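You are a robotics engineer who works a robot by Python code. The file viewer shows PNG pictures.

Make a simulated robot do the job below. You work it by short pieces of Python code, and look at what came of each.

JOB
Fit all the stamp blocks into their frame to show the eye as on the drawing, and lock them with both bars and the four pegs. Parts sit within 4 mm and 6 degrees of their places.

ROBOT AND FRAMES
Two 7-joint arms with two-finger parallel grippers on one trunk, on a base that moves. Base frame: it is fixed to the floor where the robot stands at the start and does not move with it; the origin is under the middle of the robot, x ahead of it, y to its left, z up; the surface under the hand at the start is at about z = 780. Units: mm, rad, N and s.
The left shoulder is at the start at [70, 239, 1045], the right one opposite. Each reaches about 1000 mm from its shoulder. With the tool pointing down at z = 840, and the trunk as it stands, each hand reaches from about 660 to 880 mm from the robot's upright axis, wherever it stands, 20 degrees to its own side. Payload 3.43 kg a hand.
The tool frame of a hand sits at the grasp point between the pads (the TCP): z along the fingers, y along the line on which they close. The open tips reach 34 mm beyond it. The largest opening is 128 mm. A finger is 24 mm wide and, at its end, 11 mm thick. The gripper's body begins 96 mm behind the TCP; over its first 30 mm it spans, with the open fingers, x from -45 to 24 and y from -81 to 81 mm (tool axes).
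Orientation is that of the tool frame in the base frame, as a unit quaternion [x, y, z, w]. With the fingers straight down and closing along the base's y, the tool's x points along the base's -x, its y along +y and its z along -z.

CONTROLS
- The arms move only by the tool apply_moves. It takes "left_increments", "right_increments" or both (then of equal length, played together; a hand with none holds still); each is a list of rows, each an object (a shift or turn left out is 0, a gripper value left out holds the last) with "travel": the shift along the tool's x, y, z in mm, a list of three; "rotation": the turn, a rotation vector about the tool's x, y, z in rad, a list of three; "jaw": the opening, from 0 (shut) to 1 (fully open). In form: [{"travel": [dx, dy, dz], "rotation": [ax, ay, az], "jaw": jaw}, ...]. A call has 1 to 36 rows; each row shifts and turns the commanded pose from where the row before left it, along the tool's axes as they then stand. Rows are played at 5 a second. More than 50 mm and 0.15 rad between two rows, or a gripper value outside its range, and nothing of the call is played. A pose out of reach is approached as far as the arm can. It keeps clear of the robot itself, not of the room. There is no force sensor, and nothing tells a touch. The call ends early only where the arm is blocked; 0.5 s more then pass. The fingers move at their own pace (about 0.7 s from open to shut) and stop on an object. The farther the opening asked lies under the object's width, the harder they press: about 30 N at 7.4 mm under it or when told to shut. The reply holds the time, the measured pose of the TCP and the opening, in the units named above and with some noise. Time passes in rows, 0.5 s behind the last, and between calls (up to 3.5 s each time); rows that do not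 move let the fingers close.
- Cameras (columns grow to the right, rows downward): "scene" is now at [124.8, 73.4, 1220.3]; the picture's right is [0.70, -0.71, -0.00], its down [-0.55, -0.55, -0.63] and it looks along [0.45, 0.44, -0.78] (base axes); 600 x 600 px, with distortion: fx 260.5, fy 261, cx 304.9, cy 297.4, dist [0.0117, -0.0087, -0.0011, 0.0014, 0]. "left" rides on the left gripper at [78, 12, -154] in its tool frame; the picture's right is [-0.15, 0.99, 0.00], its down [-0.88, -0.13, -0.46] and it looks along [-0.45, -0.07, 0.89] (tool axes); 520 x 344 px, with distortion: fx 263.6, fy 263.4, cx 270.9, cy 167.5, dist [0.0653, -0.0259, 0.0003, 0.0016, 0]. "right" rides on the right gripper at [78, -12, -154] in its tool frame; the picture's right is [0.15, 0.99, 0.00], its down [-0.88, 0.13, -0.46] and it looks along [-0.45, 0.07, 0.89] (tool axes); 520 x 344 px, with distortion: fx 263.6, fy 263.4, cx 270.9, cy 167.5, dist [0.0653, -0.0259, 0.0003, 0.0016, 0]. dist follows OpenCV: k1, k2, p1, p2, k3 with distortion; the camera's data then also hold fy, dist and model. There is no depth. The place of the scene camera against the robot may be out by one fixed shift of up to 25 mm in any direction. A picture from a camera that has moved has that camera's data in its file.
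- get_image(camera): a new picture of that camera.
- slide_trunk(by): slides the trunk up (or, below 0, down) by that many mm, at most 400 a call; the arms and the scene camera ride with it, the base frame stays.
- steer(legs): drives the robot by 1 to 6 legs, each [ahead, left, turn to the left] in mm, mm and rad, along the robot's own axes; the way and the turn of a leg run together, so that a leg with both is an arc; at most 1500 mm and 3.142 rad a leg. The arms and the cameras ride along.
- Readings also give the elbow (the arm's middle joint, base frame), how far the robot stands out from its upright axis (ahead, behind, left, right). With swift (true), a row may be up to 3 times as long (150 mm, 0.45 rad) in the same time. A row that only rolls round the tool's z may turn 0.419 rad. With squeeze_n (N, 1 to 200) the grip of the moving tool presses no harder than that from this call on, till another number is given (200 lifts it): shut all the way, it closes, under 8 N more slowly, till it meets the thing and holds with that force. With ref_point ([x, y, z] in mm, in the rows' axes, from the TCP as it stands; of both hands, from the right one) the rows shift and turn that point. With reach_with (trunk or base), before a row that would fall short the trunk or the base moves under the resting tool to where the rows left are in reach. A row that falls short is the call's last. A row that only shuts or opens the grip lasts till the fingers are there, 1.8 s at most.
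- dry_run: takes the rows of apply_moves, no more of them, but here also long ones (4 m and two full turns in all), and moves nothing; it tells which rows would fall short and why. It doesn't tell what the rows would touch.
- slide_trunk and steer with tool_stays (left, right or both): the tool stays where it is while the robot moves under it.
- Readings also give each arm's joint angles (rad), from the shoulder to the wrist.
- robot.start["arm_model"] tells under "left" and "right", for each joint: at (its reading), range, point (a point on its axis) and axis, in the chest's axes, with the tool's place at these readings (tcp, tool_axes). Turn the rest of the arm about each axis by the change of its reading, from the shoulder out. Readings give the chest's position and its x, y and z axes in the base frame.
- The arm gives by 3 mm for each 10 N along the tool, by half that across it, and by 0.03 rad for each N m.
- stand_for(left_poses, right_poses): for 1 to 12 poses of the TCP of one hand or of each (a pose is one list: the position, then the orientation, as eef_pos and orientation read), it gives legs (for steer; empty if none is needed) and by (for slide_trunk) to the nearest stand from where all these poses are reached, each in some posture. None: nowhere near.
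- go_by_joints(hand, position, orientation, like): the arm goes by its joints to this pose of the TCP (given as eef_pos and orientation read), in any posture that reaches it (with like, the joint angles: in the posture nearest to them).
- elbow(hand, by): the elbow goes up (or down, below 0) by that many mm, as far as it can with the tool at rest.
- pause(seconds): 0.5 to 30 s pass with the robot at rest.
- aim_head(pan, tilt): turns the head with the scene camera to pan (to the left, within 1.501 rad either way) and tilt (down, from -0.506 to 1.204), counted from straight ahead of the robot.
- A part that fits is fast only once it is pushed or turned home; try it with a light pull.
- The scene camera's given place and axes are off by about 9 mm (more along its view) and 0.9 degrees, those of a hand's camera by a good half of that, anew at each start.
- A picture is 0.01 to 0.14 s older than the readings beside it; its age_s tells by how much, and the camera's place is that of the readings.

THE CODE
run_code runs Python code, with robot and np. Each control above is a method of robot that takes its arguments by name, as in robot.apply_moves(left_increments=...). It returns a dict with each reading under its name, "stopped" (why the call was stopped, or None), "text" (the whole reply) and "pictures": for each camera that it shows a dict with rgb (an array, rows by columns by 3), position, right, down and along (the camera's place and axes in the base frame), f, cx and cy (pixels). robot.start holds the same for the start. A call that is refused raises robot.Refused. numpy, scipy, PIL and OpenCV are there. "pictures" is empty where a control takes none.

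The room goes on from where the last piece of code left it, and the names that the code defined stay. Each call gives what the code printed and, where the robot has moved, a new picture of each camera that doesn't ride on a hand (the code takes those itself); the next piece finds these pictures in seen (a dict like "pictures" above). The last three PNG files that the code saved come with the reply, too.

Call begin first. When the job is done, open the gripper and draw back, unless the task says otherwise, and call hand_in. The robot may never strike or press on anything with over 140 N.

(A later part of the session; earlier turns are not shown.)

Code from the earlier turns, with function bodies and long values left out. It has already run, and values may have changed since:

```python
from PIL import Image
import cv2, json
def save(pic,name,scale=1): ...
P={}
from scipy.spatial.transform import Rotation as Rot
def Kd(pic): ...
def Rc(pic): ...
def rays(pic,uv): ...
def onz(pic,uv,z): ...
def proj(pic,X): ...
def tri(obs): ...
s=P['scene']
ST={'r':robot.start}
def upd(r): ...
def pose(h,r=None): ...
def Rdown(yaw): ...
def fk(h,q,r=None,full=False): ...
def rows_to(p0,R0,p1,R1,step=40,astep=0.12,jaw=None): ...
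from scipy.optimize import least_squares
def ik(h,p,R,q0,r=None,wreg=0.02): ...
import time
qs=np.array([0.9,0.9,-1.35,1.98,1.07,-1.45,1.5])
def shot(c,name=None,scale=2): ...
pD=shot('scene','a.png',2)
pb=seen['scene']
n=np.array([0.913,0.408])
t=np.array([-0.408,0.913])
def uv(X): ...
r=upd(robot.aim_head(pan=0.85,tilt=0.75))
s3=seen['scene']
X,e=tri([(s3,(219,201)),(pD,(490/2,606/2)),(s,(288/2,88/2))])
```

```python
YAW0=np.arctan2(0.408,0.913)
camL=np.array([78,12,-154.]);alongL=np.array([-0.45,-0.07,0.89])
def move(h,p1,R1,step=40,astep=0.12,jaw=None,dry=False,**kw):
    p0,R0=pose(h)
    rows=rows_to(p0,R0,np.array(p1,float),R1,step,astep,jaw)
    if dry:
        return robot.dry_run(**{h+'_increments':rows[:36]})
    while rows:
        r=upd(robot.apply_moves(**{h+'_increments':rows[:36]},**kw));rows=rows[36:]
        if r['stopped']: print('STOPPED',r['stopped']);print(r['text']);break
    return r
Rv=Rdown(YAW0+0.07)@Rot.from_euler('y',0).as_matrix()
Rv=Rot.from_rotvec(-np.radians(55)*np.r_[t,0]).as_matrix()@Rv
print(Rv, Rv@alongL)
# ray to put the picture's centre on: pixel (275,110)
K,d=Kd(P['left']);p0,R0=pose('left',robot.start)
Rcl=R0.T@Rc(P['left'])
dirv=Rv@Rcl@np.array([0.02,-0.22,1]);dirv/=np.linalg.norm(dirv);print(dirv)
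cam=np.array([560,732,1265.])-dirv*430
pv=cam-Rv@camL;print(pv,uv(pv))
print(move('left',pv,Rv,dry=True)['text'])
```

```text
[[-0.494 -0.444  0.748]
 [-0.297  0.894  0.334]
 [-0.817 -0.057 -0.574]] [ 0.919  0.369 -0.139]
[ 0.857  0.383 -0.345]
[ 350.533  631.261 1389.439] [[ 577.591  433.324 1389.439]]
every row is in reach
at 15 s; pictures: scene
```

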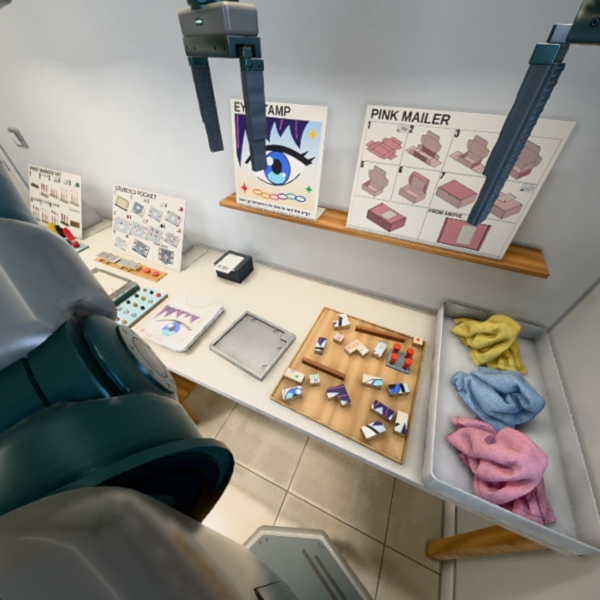

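```python
r=move('left',pv,Rv);print(r['text'])
pdraw=shot('left')
Image.fromarray(pdraw['rgb'][::-1,::-1]).resize((1560,1032),Image.LANCZOS).save('a.png')
```

```text
time: 17.8
left_eef_pos: [346.7, 628.6, 1391.1]
left_orientation: [-0.216, 0.861, 0.08, 0.454]
left_gripper_width: 128.3
left_joint angles: [1.227, 2.054, -0.768, 2.089, 1.435, -1.1, 0.7]
left_elbow: [-146.8, 568.4, 1408.8]
right_eef_pos: [378.5, 25.1, 1407.6]
right_orientation: [0.0, 1.0, -0.001, -0.001]
right_gripper_width: 128.0
right_joint angles: [1.93, 0.014, -1.084, 1.614, -1.148, 2.012, -1.356]
right_elbow: [407.6, -275.8, 1487.6]
left joints allow a turn about the tool's z of: [3.665, -2.269]
trunk travel left (down, up): [-804.0, 136.0]
robot x, y, heading: [-54.9, -59.6, -0.003]
stands out: [543.0, 299.0, 771.0, 308.0]
chest position: [-53.3, -56.9, 1322.0]
chest axes: [[1.0, 0.0, -0.0023], [0.0, 1.0, -0.0024], [0.0023, 0.0024, 1.0]]
head pan, tilt: [0.852, 0.752]
at 18 s; pictures: scene, a.png
```

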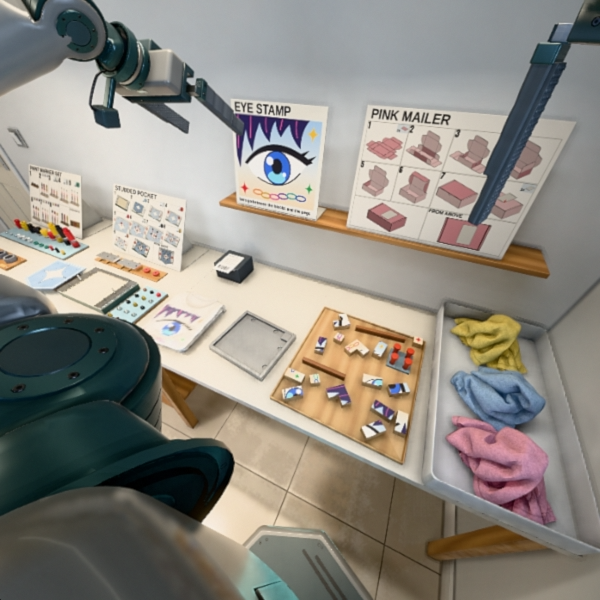

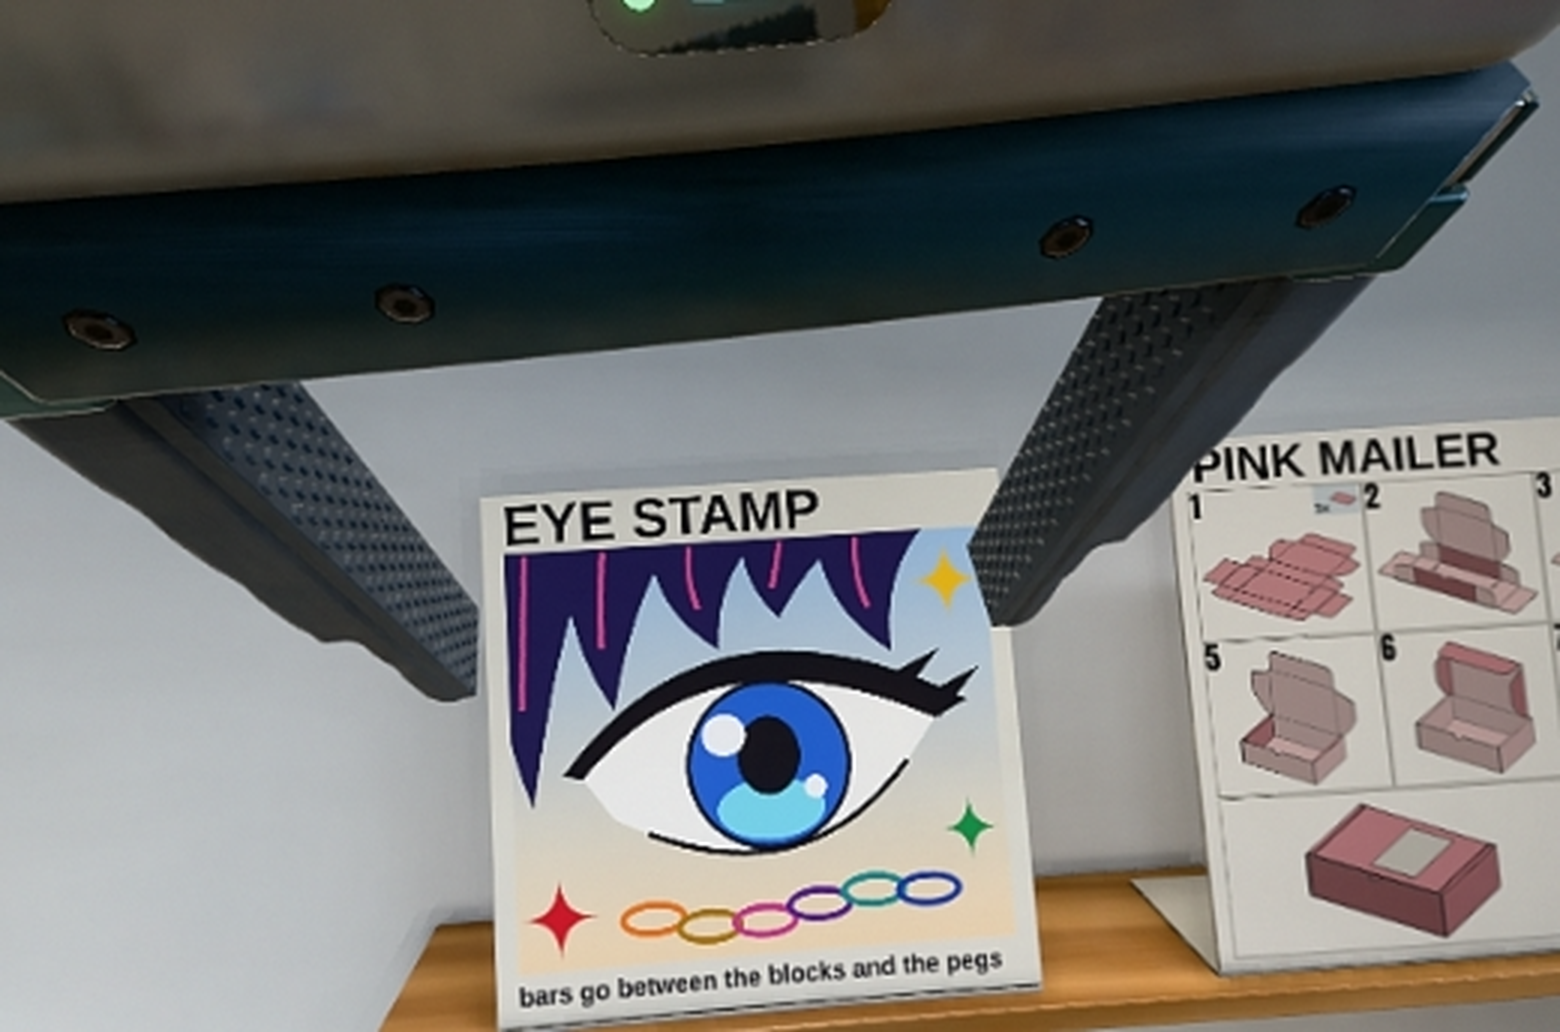

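```python
c3=np.array([[504,555],[976,525],[1016,935],[517,975]],float)
cpx=np.c_[519-((c3[:,0]+.5)/3-.5),343-((c3[:,1]+.5)/3-.5)]
K,d=Kd(pdraw)
nn=cv2.undistortPoints(cpx.reshape(-1,1,2),K,d).reshape(-1,2)
W,H=900,750
Hm=cv2.getPerspectiveTransform(np.float32([[0,0],[W,0],[W,H],[0,H]]),np.float32(nn))
gx,gy=np.meshgrid(np.arange(W)+.5,np.arange(H)+.5)
q=cv2.perspectiveTransform(np.float32(np.dstack([gx,gy]).reshape(-1,1,2)),Hm).reshape(-1,2)
pp=cv2.projectPoints(np.c_[q,np.ones(len(q))].astype(float),np.zeros(3),np.zeros(3),K,d)[0].reshape(H,W,2).astype(np.float32)
DRAW=cv2.remap(pdraw['rgb'],pp[...,0],pp[...,1],cv2.INTER_CUBIC)
g=DRAW.copy()
for i in range(1,6): cv2.line(g,(i*150,0),(i*150,H),(255,0,0),1)
for i in range(1,5): cv2.line(g,(0,i*150),(W,i*150),(255,0,0),1)
Image.fromarray(g).save('drawgrid.png')
r=move('left',[330,480,1200],Rdown(YAW0));print(r['text'])
q,e,m=ik('left',np.array([430,330,1060.]),Rdown(YAW0),qs);print(q,e,m)
print(move('left',[480,260,1000],Rdown(YAW0),dry=True)['text'])
```

```text
time: 20.2
left_eef_pos: [329.2, 481.4, 1199.2]
left_orientation: [-0.209, 0.978, 0.001, 0.0]
left_gripper_width: 128.3
left_joint angles: [0.801, 1.635, -0.504, 2.096, 1.759, -1.806, 0.929]
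left_elbow: [24.9, 605.5, 1351.3]
right_eef_pos: [378.4, 25.3, 1407.6]
right_orientation: [0.0, 1.0, -0.001, -0.001]
right_gripper_width: 128.0
right_joint angles: [1.929, 0.014, -1.084, 1.621, -1.148, 2.009, -1.351]
right_elbow: [407.7, -276.9, 1488.5]
left joints allow a turn about the tool's z of: [3.84, -2.094]
trunk travel left (down, up): [-804.0, 136.0]
robot x, y, heading: [-54.8, -59.6, -0.003]
stands out: [545.0, 299.0, 745.0, 308.0]
chest position: [-52.0, -55.8, 1325.8]
chest axes: [[1.0, 0.0001, -0.0032], [-0.0001, 1.0, -0.0025], [0.0032, 0.0025, 1.0]]
head pan, tilt: [0.852, 0.752]
[ 1.592  1.213 -1.686  2.108  1.528 -1.486  1.316] 0.005688995677892067 [1.375 1.352 0.88  0.405 1.334 0.522 1.686]
every row is in reach
at 20 s; pictures: scene, drawgrid.png
```

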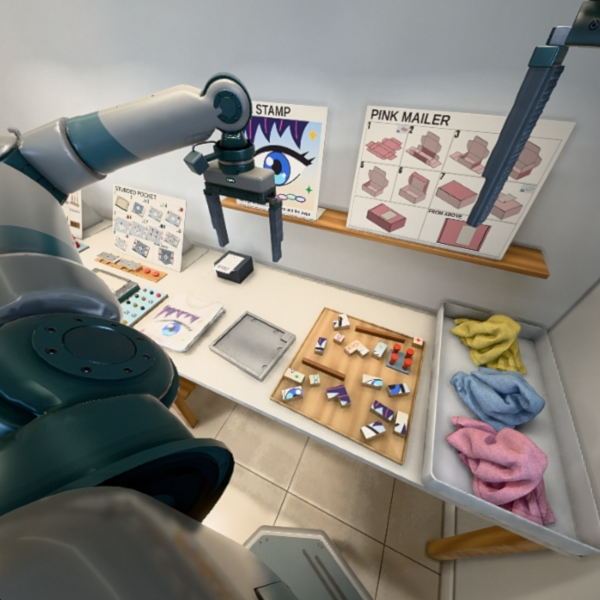

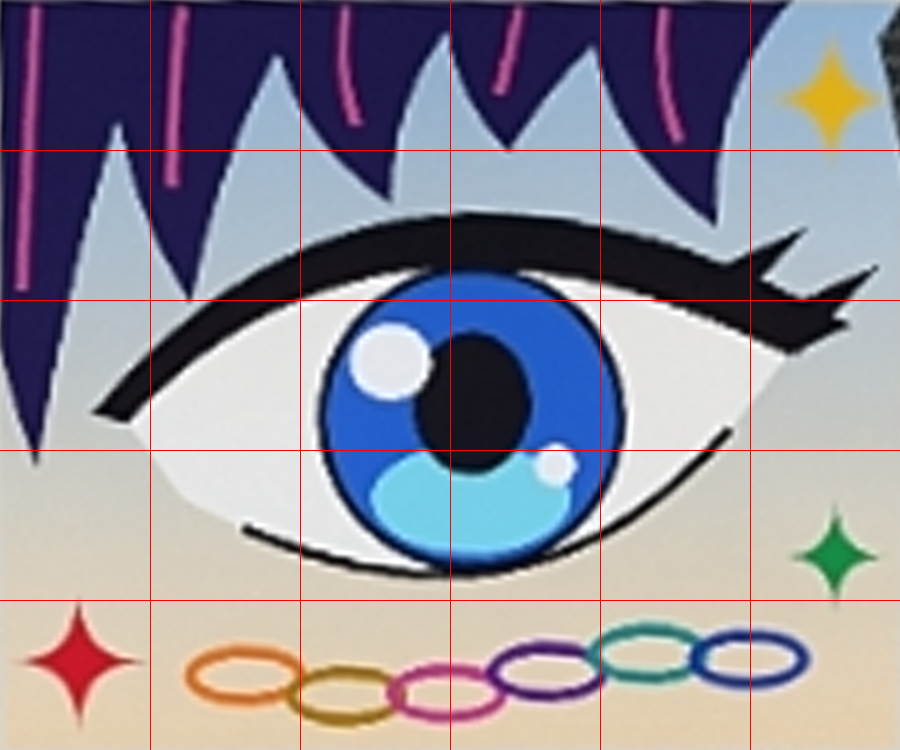

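```python
def W(u,v,z): return np.array([u*n[0]+v*t[0],u*n[1]+v*t[1],z])
SV=[]
def look(u,v,z,yaw=0,name=None,R=None,scale=2):
    r=move('left',W(u,v,z),Rdown(YAW0+yaw) if R is None else R)
    r=upd(robot.pause(seconds=0.5))
    rr=robot.get_image(camera='left');p=rr['pictures']['left']
    p['tp'],p['tR']=pose('left');p['q']=ST['r']['left_joint angles'];p['jaw']=ST['r']['left_gripper_width']
    SV.append(p)
    if name: save(p,name,scale)
    print(len(SV)-1,uv(p['tp'])[0],p['q'],ST['r']['left_elbow'])
    return p
look(540,380,940,name='a.png')
look(520,130,940,name='b.png')
look(520,-60,940,name='c.png');
```

```text
0 [542.044 380.575 942.5  ] [0.494, 1.613, -0.941, 1.834, 1.48, -1.133, 0.679] [35.4, 608.7, 1327.1]
1 [521.486 127.212 939.6  ] [0.726, 1.121, -0.927, 2.066, 1.206, -1.597, 1.248] [168.9, 553.5, 1182.0]
2 [517.195 -60.581 939.7  ] [0.911, 0.682, -1.052, 1.913, 1.114, -1.78, 1.461] [302.0, 425.9, 1122.8]
at 28 s; pictures: scene, a.png, b.png, c.png
```

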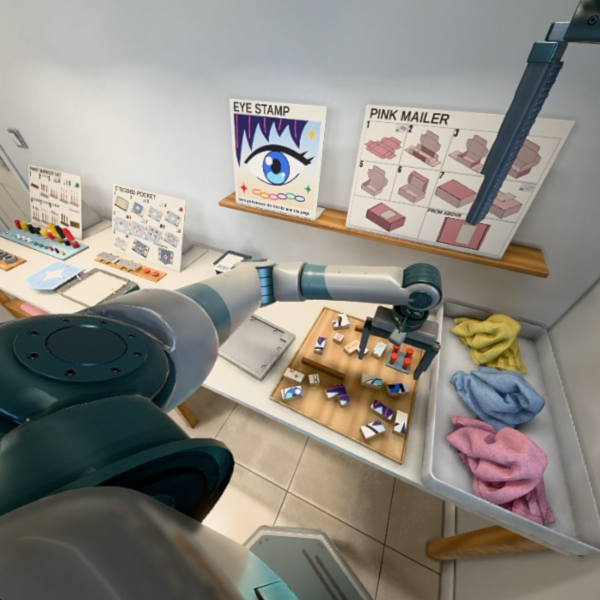

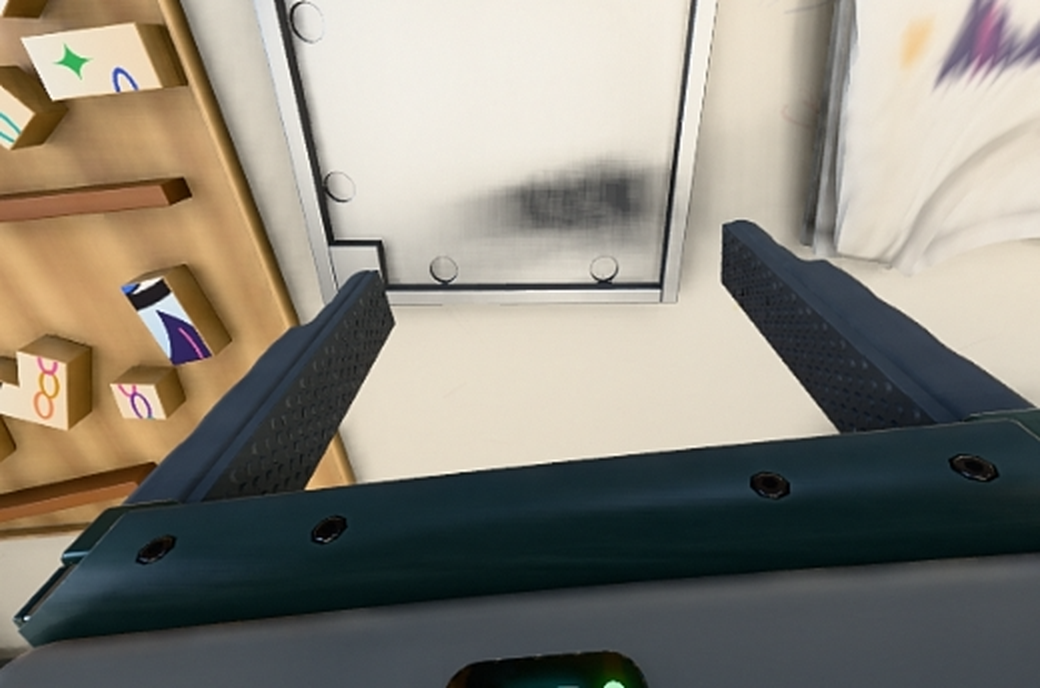

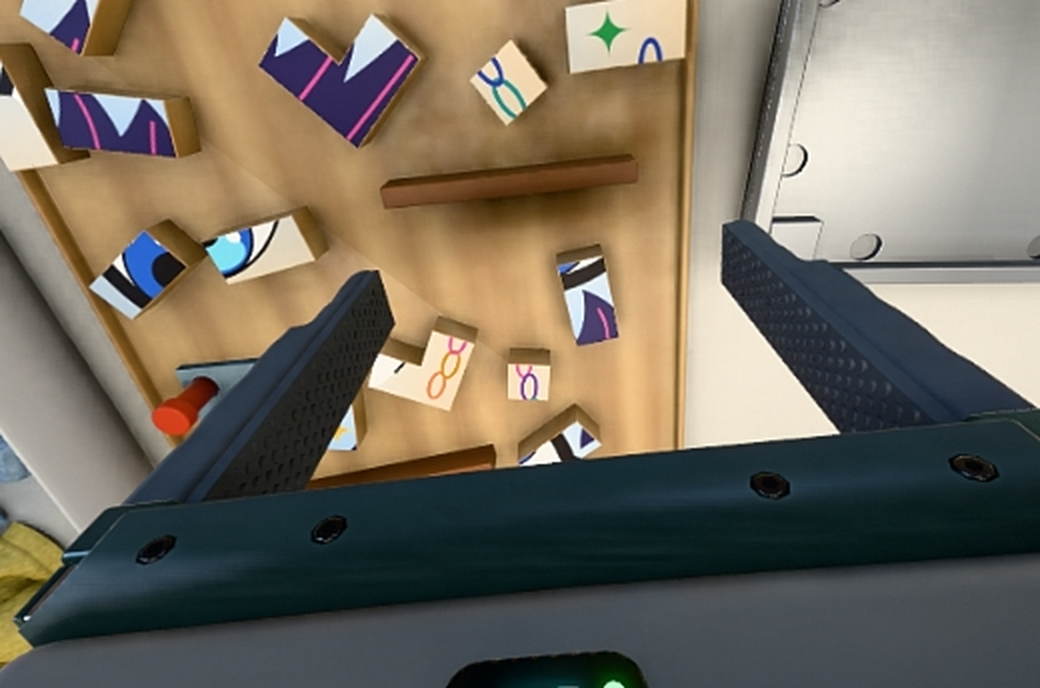

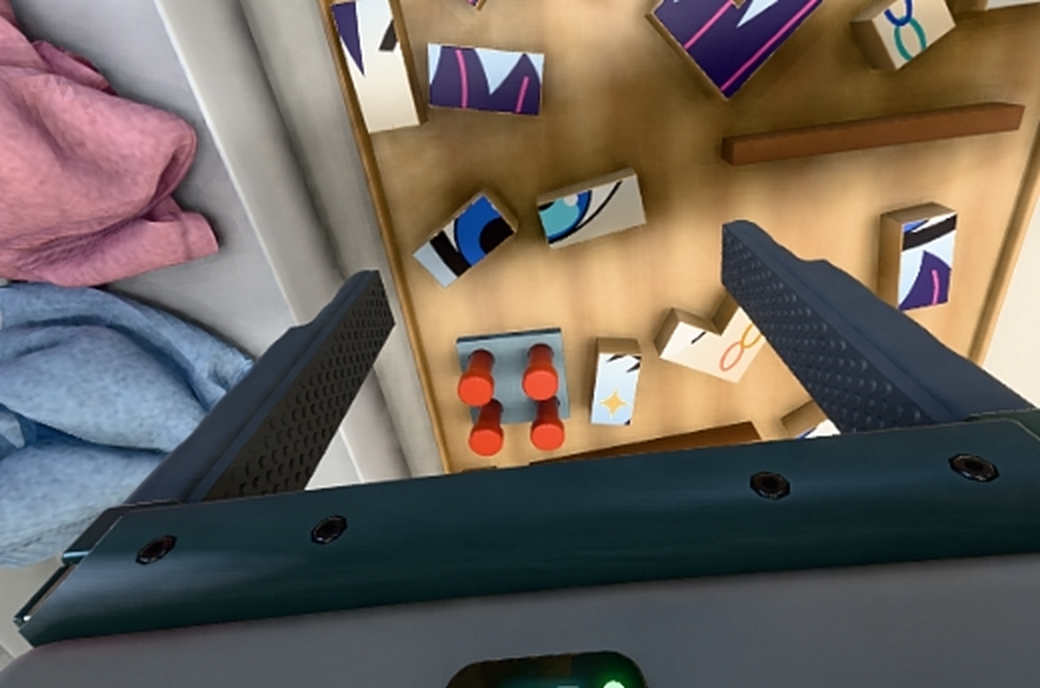

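```python
look(420,-70,940,name='a.png')
look(630,-70,940,name='b.png')
look(630,110,940,name='c.png')
look(420,110,940)
look(500,50,900,yaw=0.8)
look(500,50,940,yaw=1.45)
look(520,30,900,yaw=0)
look(520,30,940,yaw=-0.8)
look(520,30,910,yaw=-1.57)
look(520,30,950,yaw=-2.3)
look(520,30,920,yaw=-3.1)
look(520,30,1000,yaw=-1.57)
look(520,30,1020,yaw=0)
look(480,400,940,yaw=0)
```

```text
3 [418.922 -68.474 939.8  ] [0.948, 0.684, -1.225, 2.162, 1.131, -1.761, 1.775] [306.2, 425.3, 1125.8]
4 [629.172 -69.327 940.3  ] [1.093, 0.639, -1.178, 1.524, 1.183, -1.639, 1.216] [339.4, 412.6, 1167.1]
5 [632.959 110.476 938.9  ] [0.99, 1.0, -1.124, 1.681, 1.26, -1.548, 1.038] [238.6, 524.9, 1198.5]
6 [418.941 110.494 940.1  ] [0.803, 1.166, -1.164, 2.358, 1.148, -1.555, 1.559] [163.8, 561.1, 1199.6]
7 [501.587  48.369 900.4  ] [0.805, 0.948, -1.101, 2.042, 1.108, -1.599, 2.199] [222.9, 510.4, 1145.3]
8 [498.254  51.94  940.2  ] [0.796, 0.948, -0.993, 2.096, 1.152, -1.702, 2.861] [220.3, 510.2, 1147.0]
9 [519.868  30.451 899.9  ] [0.906, 0.913, -1.199, 1.967, 1.141, -1.562, 1.407] [245.5, 501.1, 1153.3]
10 [519.155  29.346 939.9  ] [1.018, 0.946, -1.258, 2.011, 1.223, -1.566, 0.634] [254.8, 508.4, 1191.2]
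11 [521.929  30.406 909.6  ] [1.026, 0.935, -1.347, 1.972, 1.187, -1.492, -0.134] [256.5, 505.0, 1187.6]
12 [519.326  28.503 949.6  ] [1.152, 0.962, -1.405, 2.03, 1.269, -1.515, -0.824] [267.1, 515.0, 1216.7]
13 [519.747  31.162 922.1  ] [1.168, 0.958, -1.503, 1.995, 1.251, -1.428, -1.625] [264.9, 512.6, 1216.8]
14 [520.495  29.404 998.9  ] [1.182, 0.97, -1.316, 2.066, 1.339, -1.611, -0.089] [263.8, 514.5, 1232.4]
15 [ 519.613   30.127 1020.7  ] [1.145, 0.963, -1.197, 2.077, 1.37, -1.696, 1.477] [263.8, 515.1, 1221.1]
16 [480.958 399.768 941.1  ] [0.785, 1.744, -1.333, 1.983, 1.456, -1.03, 0.707] [-13.0, 605.7, 1356.8]
at 65 s; pictures: scene, a.png, b.png, c.png
```

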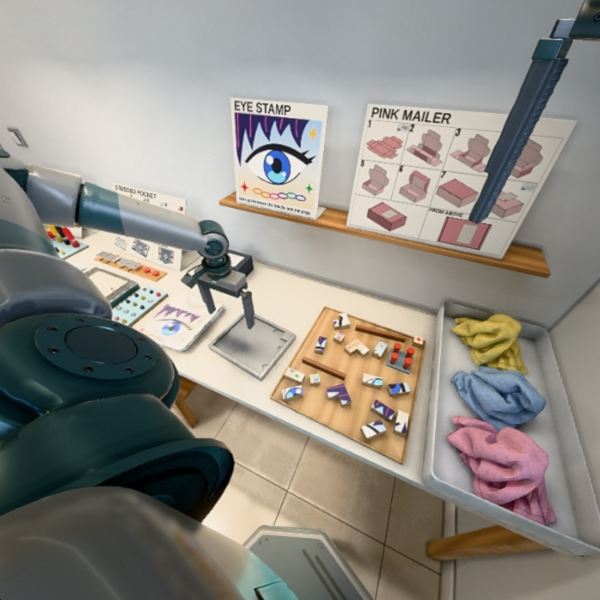

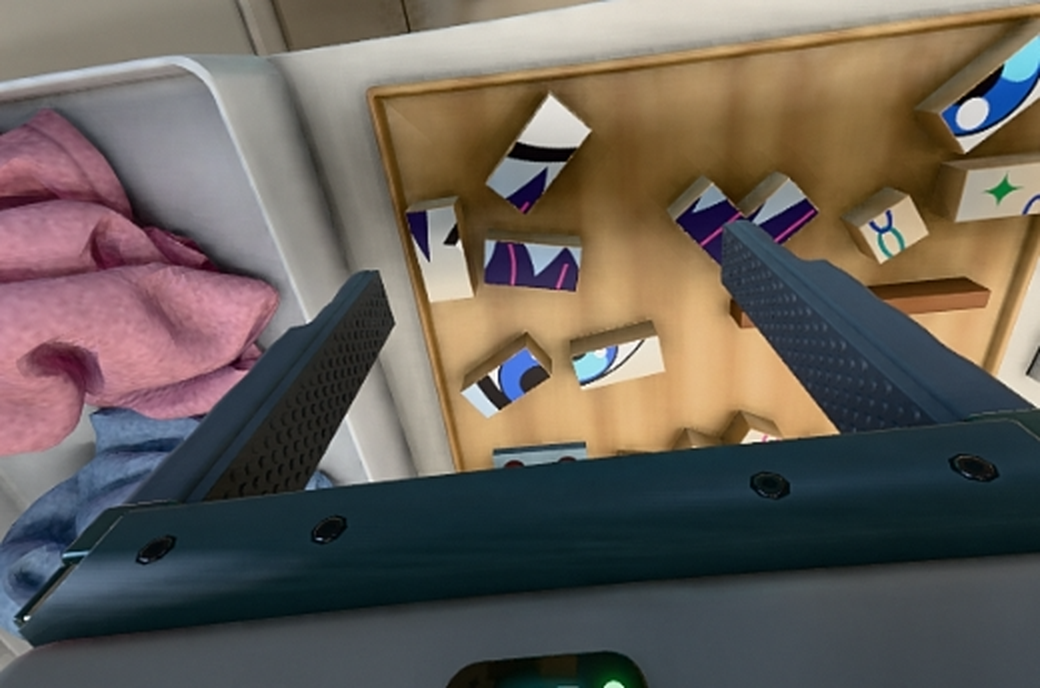

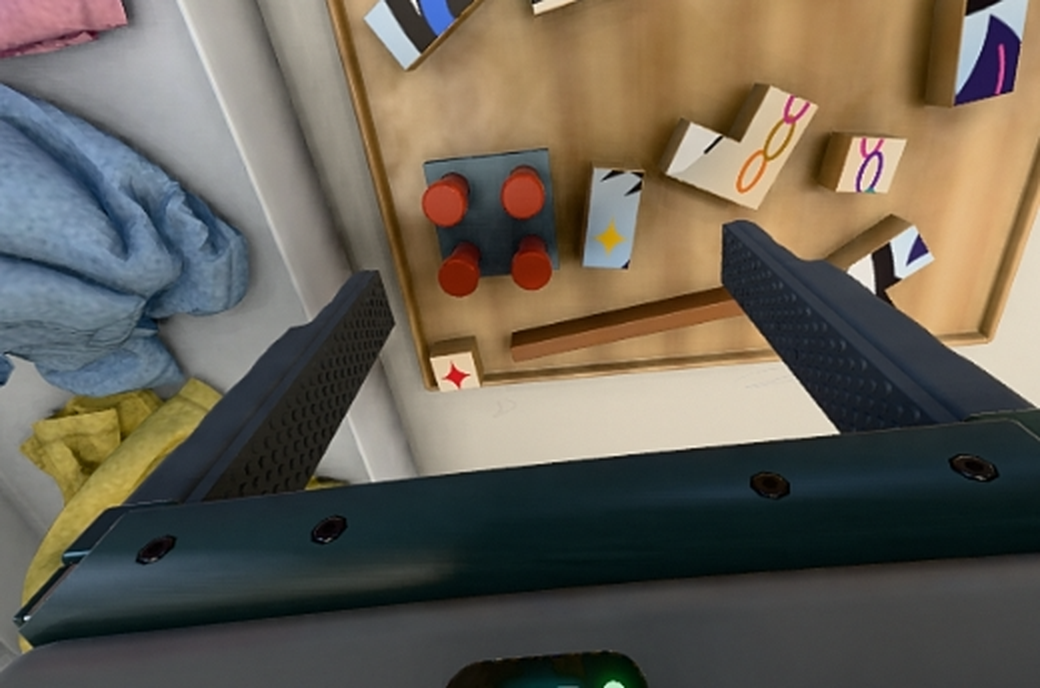

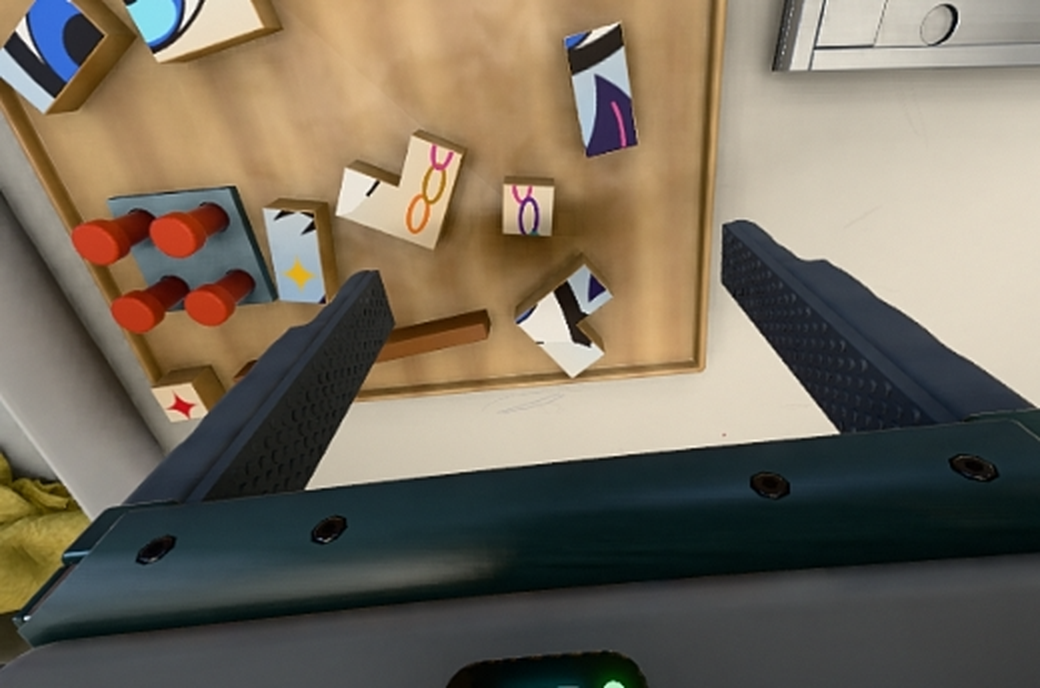

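```python
GM=np.ones((344,520),np.uint8)
poly=np.array([[0,610],[60,550],[100,500],[128,498],[180,430],[290,322],[320,315],[358,264],[384,264],[400,325],[315,484],[832,428],[717,285],[717,219],[748,214],[800,252],[830,258],[960,350],[1040,400],[1040,688],[0,688]])/2
cv2.fillPoly(GM,[np.int32(poly.round())],0)
GM=cv2.erode(GM,np.ones((3,3),np.uint8))
def ortho(pic,z,u0,u1,v0,v1,s=2,mask=None):
    us=u1-(np.arange(int((u1-u0)*s))+.5)/s; vs=v1-(np.arange(int((v1-v0)*s))+.5)/s
    V,U=np.meshgrid(vs,us)
    X=np.c_[U.ravel()*n[0]+V.ravel()*t[0],U.ravel()*n[1]+V.ravel()*t[1],np.full(U.size,z)]
    c=(X-pic['position'])@Rc(pic)
    ok=(c[:,2]>20)&(np.hypot(c[:,0],c[:,1])<1.45*c[:,2])
    pp=proj(pic,X);pp[~ok]=-10
    pp=pp.reshape(U.shape+(2,)).astype(np.float32)
    im=cv2.remap(pic['rgb'],pp[...,0],pp[...,1],cv2.INTER_CUBIC)
    m=cv2.remap(np.ones(pic['rgb'].shape[:2],np.uint8) if mask is None else mask,pp[...,0],pp[...,1],cv2.INTER_NEAREST)
    return im,m
n=n/np.linalg.norm(n);t=t/np.linalg.norm(t)
print(tri([(SV[4],(609/2,238/2)),(SV[5],(298/2,273/2)),(SV[2],(615/2,403/2))]))
print(tri([(SV[4],(456/2,375/2)),(SV[5],(182/2,405/2))]))
print(tri([(SV[0],(73/2,62/2)),(SV[1],(607/2,32/2)),(SV[3],(1002/2,188/2))]))
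```

```text
(array([600.998, 232.745, 801.838]), [1.258913705305522, 0.7748509427358293, 0.9082416221537164])
(array([716.924, 166.289, 797.491]), [0.36320305761782434, 0.36303473273705705])
(array([327.957, 333.262, 803.938]), [1.1622307687170508, 0.2330436340920326, 0.9259713279581291])
at 65 s; pictures: none, as the robot has not moved
```

```python
U0,U1,V0,V1,S=310,760,-190,250,2
ORT=[ortho(p,802,U0,U1,V0,V1,S,GM) for p in SV]
def o2w(xy,z,u1=U1,v1=V1,s=S):
    xy=np.atleast_2d(xy);return np.array([W(u1-(y+.5)/s,v1-(x+.5)/s,z) for x,y in xy])
base=15
im,m=ORT[base]
acc=np.zeros(im.shape);wt=np.zeros(m.shape)
for (im,m),p in zip(ORT,SV):
    us=U1-(np.arange(m.shape[0])+.5)/S; vs=V1-(np.arange(m.shape[1])+.5)/S
    c=uv(p['position'])[0];dd=(us[:,None]-c[0])**2+(vs[None]-c[1])**2+(c[2]-802)**2
    w=m*(1e5/dd)**10
    acc+=im*w[...,None];wt+=w
mos=(acc/np.maximum(wt,1e-12)[...,None]).astype(np.uint8)
Image.fromarray(mos).resize((mos.shape[1]*3//2,mos.shape[0]*3//2),Image.LANCZOS).save('a.png')
```

```text
at 65 s; pictures: a.png
```

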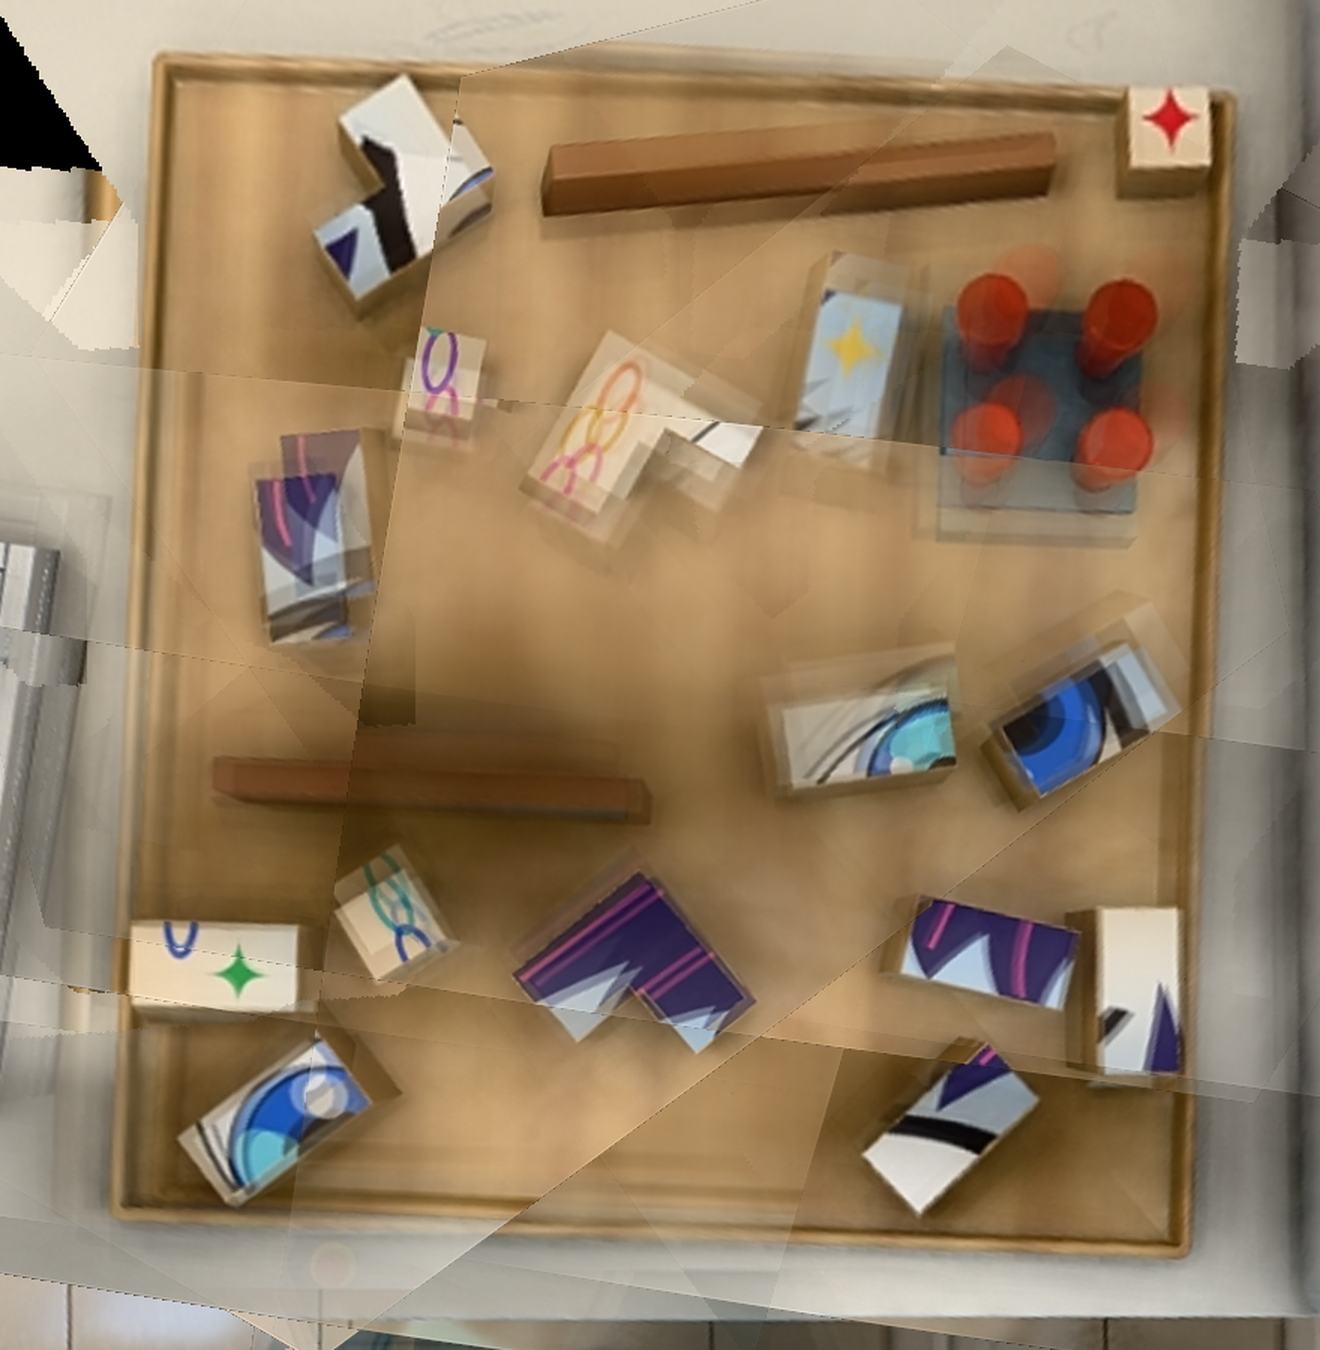

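```python
import copy
def m2uv(x,y): return U1-y/3, V1-x/3
feat=[(1170,118),(853,348),(440,360),(622,385),(715,432),(345,255),(385,175),(425,215),(478,180),(285,520),(310,570),(310,610),(1050,725),(1110,700),(910,745),(850,755),(238,972),(180,940),(405,935),(625,975),(680,970),(560,945),(940,930),(980,950),(1020,970),(1115,1022),(1160,1020),(965,1085),(945,1135),(322,1095),(265,1150),(225,1165),(820,405),(575,465),(440,398)]
feat=np.array([m2uv(*f) for f in feat])
# nominal mount, from the pictures' own data
RcN=Rot.from_matrix([p['tR'].T@Rc(p) for p in SV]).mean().as_matrix()
tcN=np.mean([p['tR'].T@(p['position']-p['tp']) for p in SV],0)
print(tcN,np.std([p['tR'].T@(p['position']-p['tp']) for p in SV],0))
print(np.std([Rot.from_matrix(RcN.T@p['tR'].T@Rc(p)).as_rotvec() for p in SV],0)*1000)
def cal(p,x,e=None):
    q=dict(p);R=Rc(p);Rt=R@RcN.T
    pos=p['position']+Rt@x[:3];R=R@Rot.from_rotvec(x[3:6]).as_matrix()
    if e is not None:
        pos=pos+e[:3];R=Rot.from_rotvec(e[3:]).as_matrix()@R
    q['position']=pos;q['right'],q['down'],q['along']=R.T
    return q
def gray(im): return im.astype(np.float32)
def match_all(views,feat,zs,rad,half=8,thr=0.85):
    obs=[]
    for j,(u,v) in enumerate(feat):
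        z=zs[j];pats=[]
        for i,p in enumerate(views):
            R_=half+rad
            im,m=ortho(p,z,u-R_,u+R_+1e-6,v-R_,v+R_+1e-6,2,GM)
            c=2*rad
            if m[c:-c,c:-c].mean()>0.99:
                dd=np.linalg.norm(p['position']-W(u,v,z));pats.append((dd,i,im,m))
        if len(pats)<3: continue
        pats.sort(key=lambda a:a[0])
        ref=pats[0][2][2*rad:-2*rad,2*rad:-2*rad].astype(np.float32)
        for dd,i,im,m in pats:
            cc=cv2.matchTemplate(im.astype(np.float32),ref,cv2.TM_CCOEFF_NORMED)
            y,x=np.unravel_index(cc.argmax(),cc.shape)
            if cc[y,x]<thr or min(x,y)==0 or max(x,y)==cc.shape[0]-1: continue
            if m[y:y+4*half,x:x+4*half].mean()<0.99: continue
            dx=0.5*(cc[y,x-1]-cc[y,x+1])/(cc[y,x-1]-2*cc[y,x]+cc[y,x+1]);dy=0.5*(cc[y-1,x]-cc[y+1,x])/(cc[y-1,x]-2*cc[y,x]+cc[y+1,x])
            X=W(u-(y+dy-2*rad)/2,v-(x+dx-2*rad)/2,z)
            obs.append((j,i,*proj(views[i],X)[0]))
    return np.array(obs)
def ba(views,obs,X0,x0,sp=0.5,sr=0.002):
    J=obs[:,0].astype(int);I=obs[:,1].astype(int);nv=len(views);nX=len(X0)
    def f(a):
        x=a[:6];E=a[6:6+6*nv].reshape(nv,6);X=a[6+6*nv:].reshape(nX,3)
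        res=np.zeros((len(obs),2))
        for i in range(nv):
            k=I==i
            if k.any(): res[k]=proj(cal(views[i],x,E[i]),X[J[k]])-obs[k,2:]
        return np.r_[res.ravel()/0.3,(E/[sp,sp,sp,sr,sr,sr]).ravel(),((X-X0)/100).ravel()]
    a0=np.r_[x0,np.zeros(6*nv),X0.ravel()]
    s=least_squares(f,a0,loss='soft_l1',x_scale='jac',max_nfev=30)
    a=s.x;res=s.fun[:2*len(obs)].reshape(-1,2)*0.3
    cov=np.linalg.inv(s.jac.T@s.jac)
    return a[:6],a[6:6+6*nv].reshape(nv,6),a[6+6*nv:].reshape(nX,3),res,np.sqrt(np.diag(cov))[:6]
t0=time.time()
obs=match_all(SV,feat,[802]*len(feat),22);print(len(obs),np.bincount(obs[:,1].astype(int)))
X0=np.array([W(u,v,802) for u,v in feat])
xc,E,X,res,sd=ba(SV,obs,X0,np.zeros(6))
print(xc,sd,np.median(np.linalg.norm(res,axis=1)),time.time()-t0);print(uv(X));print(E*[1,1,1,1000,1000,1000])
```

```text
[  77.545   11.034 -152.833] [1.039 1.    0.825]
[1.984 1.409 1.698]
265 [ 9 22 18 15 11 14 16 14 14 18 18 14 21 15 18 22  6]
[-1.351 -3.712 16.735 -0.019  0.004 -0.007] [ 0.42   0.382 16.936  0.001  0.001  0.002] 0.1500757790298421 30.827768802642822
[[ 720.667 -140.     802.   ]
 [ 650.331  -37.007  787.399]
 [ 634.895   98.765  787.278]
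 [ 627.459   38.558  787.402]
 [ 623.448    8.644  785.962]
 [ 681.017  130.99   787.248]
 [ 707.489  117.887  788.15 ]
 [ 688.333  108.333  802.   ]
 [ 694.628   86.837  786.799]
 [ 592.372  150.22   787.338]
 [ 575.744  141.763  787.56 ]
 [ 562.269  141.805  787.371]
 [ 526.337  -97.466  787.875]
 [ 535.068 -117.567  787.387]
 [ 519.677  -51.437  787.779]
 [ 516.334  -31.65   787.768]
 [ 442.881  165.427  787.668]
 [ 453.322  184.552  787.67 ]
 [ 453.481  110.378  787.859]
 [ 441.005   37.747  788.03 ]
 [ 444.425   24.255  789.223]
 [ 456.599   51.124  786.213]
 [ 457.062  -66.239  787.683]
 [ 450.393  -79.265  787.934]
 [ 444.237  -92.714  787.551]
 [ 427.212 -124.039  787.715]
 [ 427.25  -141.535  787.34 ]
 [ 405.049  -76.539  788.079]
 [ 388.262  -69.905  787.946]
 [ 401.851  142.853  787.802]
 [ 382.822  156.992  787.314]
 [ 377.552  170.266  787.293]
 [ 631.041  -26.388  787.495]
 [ 596.587   62.377  787.332]
 [ 622.322   98.707  787.253]]
[[-0.304  0.025  0.612 -1.842 -1.156  0.08 ]
 [ 0.377 -0.231 -1.576  0.194 -0.203 -0.173]
 [ 0.042 -0.799  0.204 -0.236  0.281 -0.217]
 [ 0.337 -0.137 -0.77  -1.628 -0.709 -0.895]
 [-0.297  0.403 -0.04   0.391  0.62  -0.406]
 [-0.283 -0.492  0.186 -0.834  0.651 -1.402]
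 [ 0.186 -0.096 -0.406 -0.997  0.701  0.477]
 [ 0.354  0.133  0.506 -0.305 -0.954 -0.017]
 [-0.672 -0.106  0.337 -0.027  3.582 -0.352]
 [-0.037  0.165 -0.105  0.925  0.188  1.378]
 [ 0.062 -0.452  0.116 -0.924  0.276  0.599]
 [ 0.086  0.524 -0.582  0.4    0.137  1.207]
 [ 0.28   0.475 -0.244  1.8   -1.582 -0.159]
 [-1.128 -0.227 -0.364 -0.711  1.416  0.398]
 [ 0.086  0.22   0.506 -0.065 -0.885 -0.826]
 [-0.212  0.07   0.432  0.908  0.323 -0.363]
 [ 0.354  0.299  0.079  0.901 -1.505  0.765]]
at 65 s; pictures: none, as the robot has not moved
```

```python
A=[];B=[];Q=[];C=[]
for i in range(8):
    r=upd(robot.pause(seconds=0.5));A.append(np.r_[r['left_eef_pos'],r['left_orientation']]);Q.append(r['left_joint angles']);C.append(np.r_[r['chest position'],np.array(r['chest axes'])[2]])
    rr=robot.get_image(camera='left');p=rr['pictures']['left'];B.append(np.r_[p['position'],p['along'],p['right']])
print(np.array(A));print(np.array(B));print(np.array(Q));print(np.array(C));print(rr.keys())
def tilt(ax,deg,yaw=0): return Rot.from_rotvec(np.radians(deg)*np.r_[ax,0]).as_matrix()@Rdown(YAW0+yaw)
look(520,100,950,R=tilt(n,-25))
look(520,-20,950,R=tilt(n,25))
look(480,30,950,R=tilt(t,-25))
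look(470,30,950,R=tilt(t,20))
look(480,400,940,yaw=0);
```

```text
[[276.2   561.    941.1    -0.208   0.978   0.002  -0.001]
 [276.3   561.    941.1    -0.208   0.978   0.002  -0.001]
 [276.2   560.9   941.1    -0.208   0.978   0.002  -0.001]
 [276.2   561.    941.1    -0.208   0.978   0.002  -0.001]
 [276.2   561.    941.1    -0.208   0.978   0.002  -0.001]
 [276.2   561.    941.1    -0.208   0.978   0.002  -0.001]
 [276.2   561.    941.1    -0.208   0.978   0.002  -0.001]
 [276.2   561.    941.1    -0.208   0.978   0.002  -0.001]]
[[ 199.6    538.9   1093.6      0.438    0.126   -0.89    -0.268    0.963    0.004]
 [ 199.7    538.8   1093.6      0.438    0.125   -0.89    -0.268    0.963    0.004]
 [ 199.7    538.8   1093.6      0.438    0.125   -0.89    -0.268    0.964    0.004]
 [ 199.7    538.8   1093.6      0.438    0.125   -0.89    -0.268    0.963    0.004]
 [ 199.7    538.8   1093.6      0.438    0.126   -0.89    -0.268    0.963    0.004]
 [ 199.7    538.8   1093.6      0.438    0.126   -0.89    -0.268    0.963    0.004]
 [ 199.7    538.8   1093.6      0.438    0.125   -0.89    -0.268    0.963    0.004]
 [ 199.7    538.8   1093.6      0.438    0.125   -0.89    -0.268    0.963    0.004]]
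[[ 0.785  1.744 -1.333  1.983  1.456 -1.03   0.709]
 [ 0.785  1.744 -1.333  1.983  1.456 -1.03   0.709]
 [ 0.785  1.744 -1.333  1.983  1.456 -1.03   0.709]
 [ 0.785  1.744 -1.333  1.983  1.456 -1.03   0.709]
 [ 0.785  1.744 -1.333  1.983  1.456 -1.03   0.709]
 [ 0.785  1.744 -1.333  1.983  1.456 -1.03   0.709]
 [ 0.785  1.744 -1.333  1.983  1.456 -1.03   0.709]
 [ 0.785  1.744 -1.333  1.983  1.456 -1.03   0.709]]
[[ -52.1    -57.3   1320.9      0.003    0.003    1.   ]
 [ -52.1    -57.4   1320.9      0.003    0.003    1.   ]
 [ -52.1    -57.4   1320.9      0.003    0.003    1.   ]
 [ -52.1    -57.4   1320.9      0.003    0.003    1.   ]
 [ -52.1    -57.4   1320.9      0.003    0.003    1.   ]
 [ -52.1    -57.4   1320.9      0.003    0.003    1.   ]
 [ -52.1    -57.4   1320.9      0.003    0.003    1.   ]
 [ -52.1    -57.4   1320.9      0.003    0.003    1.   ]]
dict_keys(['stopped', 'text', 'taken', 'pictures'])
17 [521.314 102.091 953.2  ] [0.909, 1.326, -1.257, 2.046, 1.492, -0.958, 1.058] [126.0, 590.4, 1251.1]
18 [517.886 -21.024 946.1  ] [1.286, 0.611, -1.606, 1.791, 1.316, -1.864, 1.63] [370.2, 398.5, 1216.8]
19 [481.064  31.139 951.4  ] [1.196, 0.949, -1.684, 2.381, 0.7, -1.593, 1.911] [267.6, 511.9, 1222.2]
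20 [469.545  28.4   948.7  ] [1.232, 0.941, -1.538, 1.908, 1.642, -1.475, 1.363] [275.3, 510.1, 1232.8]
21 [480.037 400.169 941.4  ] [1.084, 1.744, -1.576, 1.986, 1.438, -1.091, 0.695] [-21.1, 609.6, 1338.3]
at 82 s; pictures: scene
```

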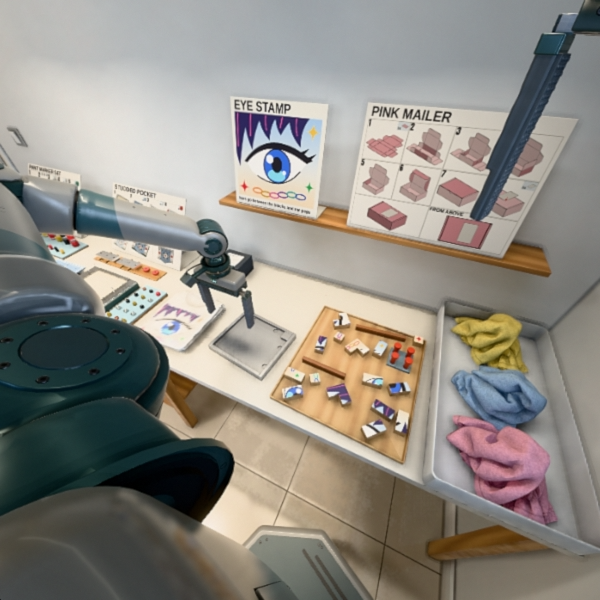

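```python
def ba(views,obs,X0,x0,sp=0.5,sr=0.002):
    from scipy.sparse import lil_matrix
    J=obs[:,0].astype(int);I=obs[:,1].astype(int);nv=len(views);nX=len(X0)
    Rs=[Rc(p) for p in views];Rs=np.array(Rs);Ps=np.array([p['position'] for p in views]);K,d=Kd(views[0])
    def f(a):
        x=a[:6];E=a[6:6+6*nv].reshape(nv,6);X=a[6+6*nv:].reshape(nX,3)
        pos=Ps+(Rs@RcN.T)@x[:3]+E[:,:3];R=Rot.from_rotvec(E[:,3:]).as_matrix()@Rs@Rot.from_rotvec(x[3:6]).as_matrix()
        c=np.einsum('ni,nij->nj',X[J]-pos[I],R[I])
        xx=c[:,0]/c[:,2]; y=c[:,1]/c[:,2]; r2=xx*xx+y*y;k=1+d[0]*r2+d[1]*r2*r2
        xd=xx*k+2*d[2]*xx*y+d[3]*(r2+2*xx*xx); yd=y*k+d[2]*(r2+2*y*y)+2*d[3]*xx*y
        res=np.c_[K[0,0]*xd+K[0,2],K[1,1]*yd+K[1,2]]-obs[:,2:]
        rr=res.ravel()/0.2;rr=rr/(1+(rr/2)**2)**0.35
        return np.r_[rr,(E/[sp,sp,sp,sr,sr,sr]).ravel(),((X-X0)/100).ravel()]
    a0=np.r_[x0,np.zeros(6*nv),X0.ravel()]
    s=least_squares(f,a0,x_scale='jac',max_nfev=60)
    a=s.x;res=s.fun[:2*len(obs)].reshape(-1,2)*0.2
    cov=np.linalg.inv(s.jac.T@s.jac)
    return a[:6],a[6:6+6*nv].reshape(nv,6),a[6+6*nv:].reshape(nX,3),res,np.sqrt(np.diag(cov))[:6]
x1=xc.copy();x1[2]=0
good=np.abs(X[:,2]-787.5)<0.8
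f2=uv(X)[good,:2]
CV=[cal(p,x1) for p in SV]
obs=match_all(CV,f2,[804.2]*len(f2),5,half=7,thr=0.9);print(len(obs),np.bincount(obs[:,1].astype(int)))
X0=np.array([W(u,v,804.2) for u,v in f2])
xc,E,X,res,sd=ba(SV,obs,X0,x1,sp=1,sr=0.003)
print(xc,xc[3:]*1000,sd,np.median(np.linalg.norm(res,axis=1)));print(uv(X)[:,2]);print(E*[1,1,1,1000,1000,1000]);print(E.std(0)*[1,1,1,1000,1000,1000])
D=np.array([p['tp']-(p['position']-Rc(p)@RcN.T@camL) for p in SV]);print(D)
```

```text
308 [ 9 20 15 15 10 13 15 14 11 15 16 14 16 13 15 19  7 16 20 15 12  8]
[-1.413 -3.553 -3.863 -0.019  0.004 -0.008] [-19.012   3.834  -8.299] [0.38  0.398 1.46  0.001 0.001 0.002] 0.10129018777035201
[808.442 808.244 808.302 808.34  808.621 807.549 808.144 808.29  808.283 808.374 808.564 808.285 808.476 808.243 808.239 808.239 808.423 808.419
 808.491 808.314 808.681 809.138 807.415 808.458 808.407 807.988 808.276 808.421 808.255 808.228]
[[-0.935  0.005  0.735 -1.125 -1.596 -0.351]
 [ 0.421  0.026 -1.435 -0.409  0.046 -0.377]
 [-0.072 -0.787  0.431 -0.273  0.363 -0.706]
 [ 0.447 -0.324 -0.986 -0.919 -0.402 -1.095]
 [-0.633  0.888 -0.327  0.483 -0.304  0.967]
 [-0.541 -0.446  0.171 -0.559  0.545 -1.496]
 [ 0.115 -0.147 -0.631 -0.757  0.382  0.673]
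 [ 0.501  0.215  0.741 -0.654 -0.6    0.46 ]
 [-0.888  0.283  0.354 -0.964  2.625 -0.722]
 [-0.47   0.144 -0.004  1.309 -0.931  1.874]
 [-0.015 -0.791  0.307  0.016  0.39   0.616]
 [ 0.016  1.043 -0.645 -0.274 -0.101  1.229]
 [ 0.663  0.465 -0.361  2.442 -1.361 -1.055]
 [-0.919 -0.616 -0.457  0.896  1.518 -0.305]
 [ 0.21   0.905  0.536 -0.936 -0.944 -0.954]
 [-0.473  0.261  0.663  0.684  0.274 -1.218]
 [ 0.208  0.487  0.643  0.803  0.039  1.596]
 [ 0.825 -0.696  0.106 -0.922 -0.535 -0.872]
 [ 0.627 -0.448  0.419  0.224 -0.49  -0.468]
 [-0.143 -0.54   0.372 -0.528 -0.184  0.958]
 [ 0.286  0.027 -0.251  0.191  0.925 -0.845]
 [ 0.773  0.045 -0.392  0.444 -0.296  1.38 ]]
[0.548 0.535 0.584 0.873 0.911 1.008]
[[-1.122  1.635  3.055]
 [ 0.609  0.855 -0.737]
 [-0.749  0.069  0.968]
 [-1.122  0.129  0.517]
 [-1.536  0.85   0.925]
 [-1.187  0.129  1.791]
 [ 0.322  0.068  0.538]
 [ 1.165  0.185  1.475]
 [-2.194  0.623  1.532]
 [-1.309  1.744  0.993]
 [-1.246 -0.144  1.151]
 [ 0.996  2.96   0.751]
 [ 2.274  1.065  0.064]
 [ 0.383 -0.464  1.169]
 [ 1.939  2.459  2.163]
 [-0.669  0.592  2.006]
 [ 0.564  0.793  1.525]
 [-0.179  0.163  1.764]
 [-0.002  0.332  1.752]
 [ 0.301  0.547  0.713]
 [-0.193  1.324  0.597]
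 [ 1.001 -0.097  0.718]]
at 82 s; pictures: none, as the robot has not moved
```

```python
ZT=808.3
CV=[cal(p,xc,e) for p,e in zip(SV,E)]
def mosaic(views,z,u0,u1,v0,v1,s=3,pw=10,mask=GM):
    acc=0;wt=0
    for p in views:
        im,m=ortho(p,z,u0,u1,v0,v1,s,mask)
        us=u1-(np.arange(m.shape[0])+.5)/s; vs=v1-(np.arange(m.shape[1])+.5)/s
        c=uv(p['position'])[0];dd=(us[:,None]-c[0])**2+(vs[None]-c[1])**2+(c[2]-z)**2
        w=m*(1e5/dd)**pw
        acc=acc+im*w[...,None];wt=wt+w
    return (acc/np.maximum(wt,1e-12)[...,None]).astype(np.uint8)
MOS=mosaic(CV,ZT,U0,U1,V0,V1,3,pw=6)
Image.fromarray(MOS).save('a.png')
save(SV[16],'b.png',2)
```

```text
at 82 s; pictures: a.png, b.png
```

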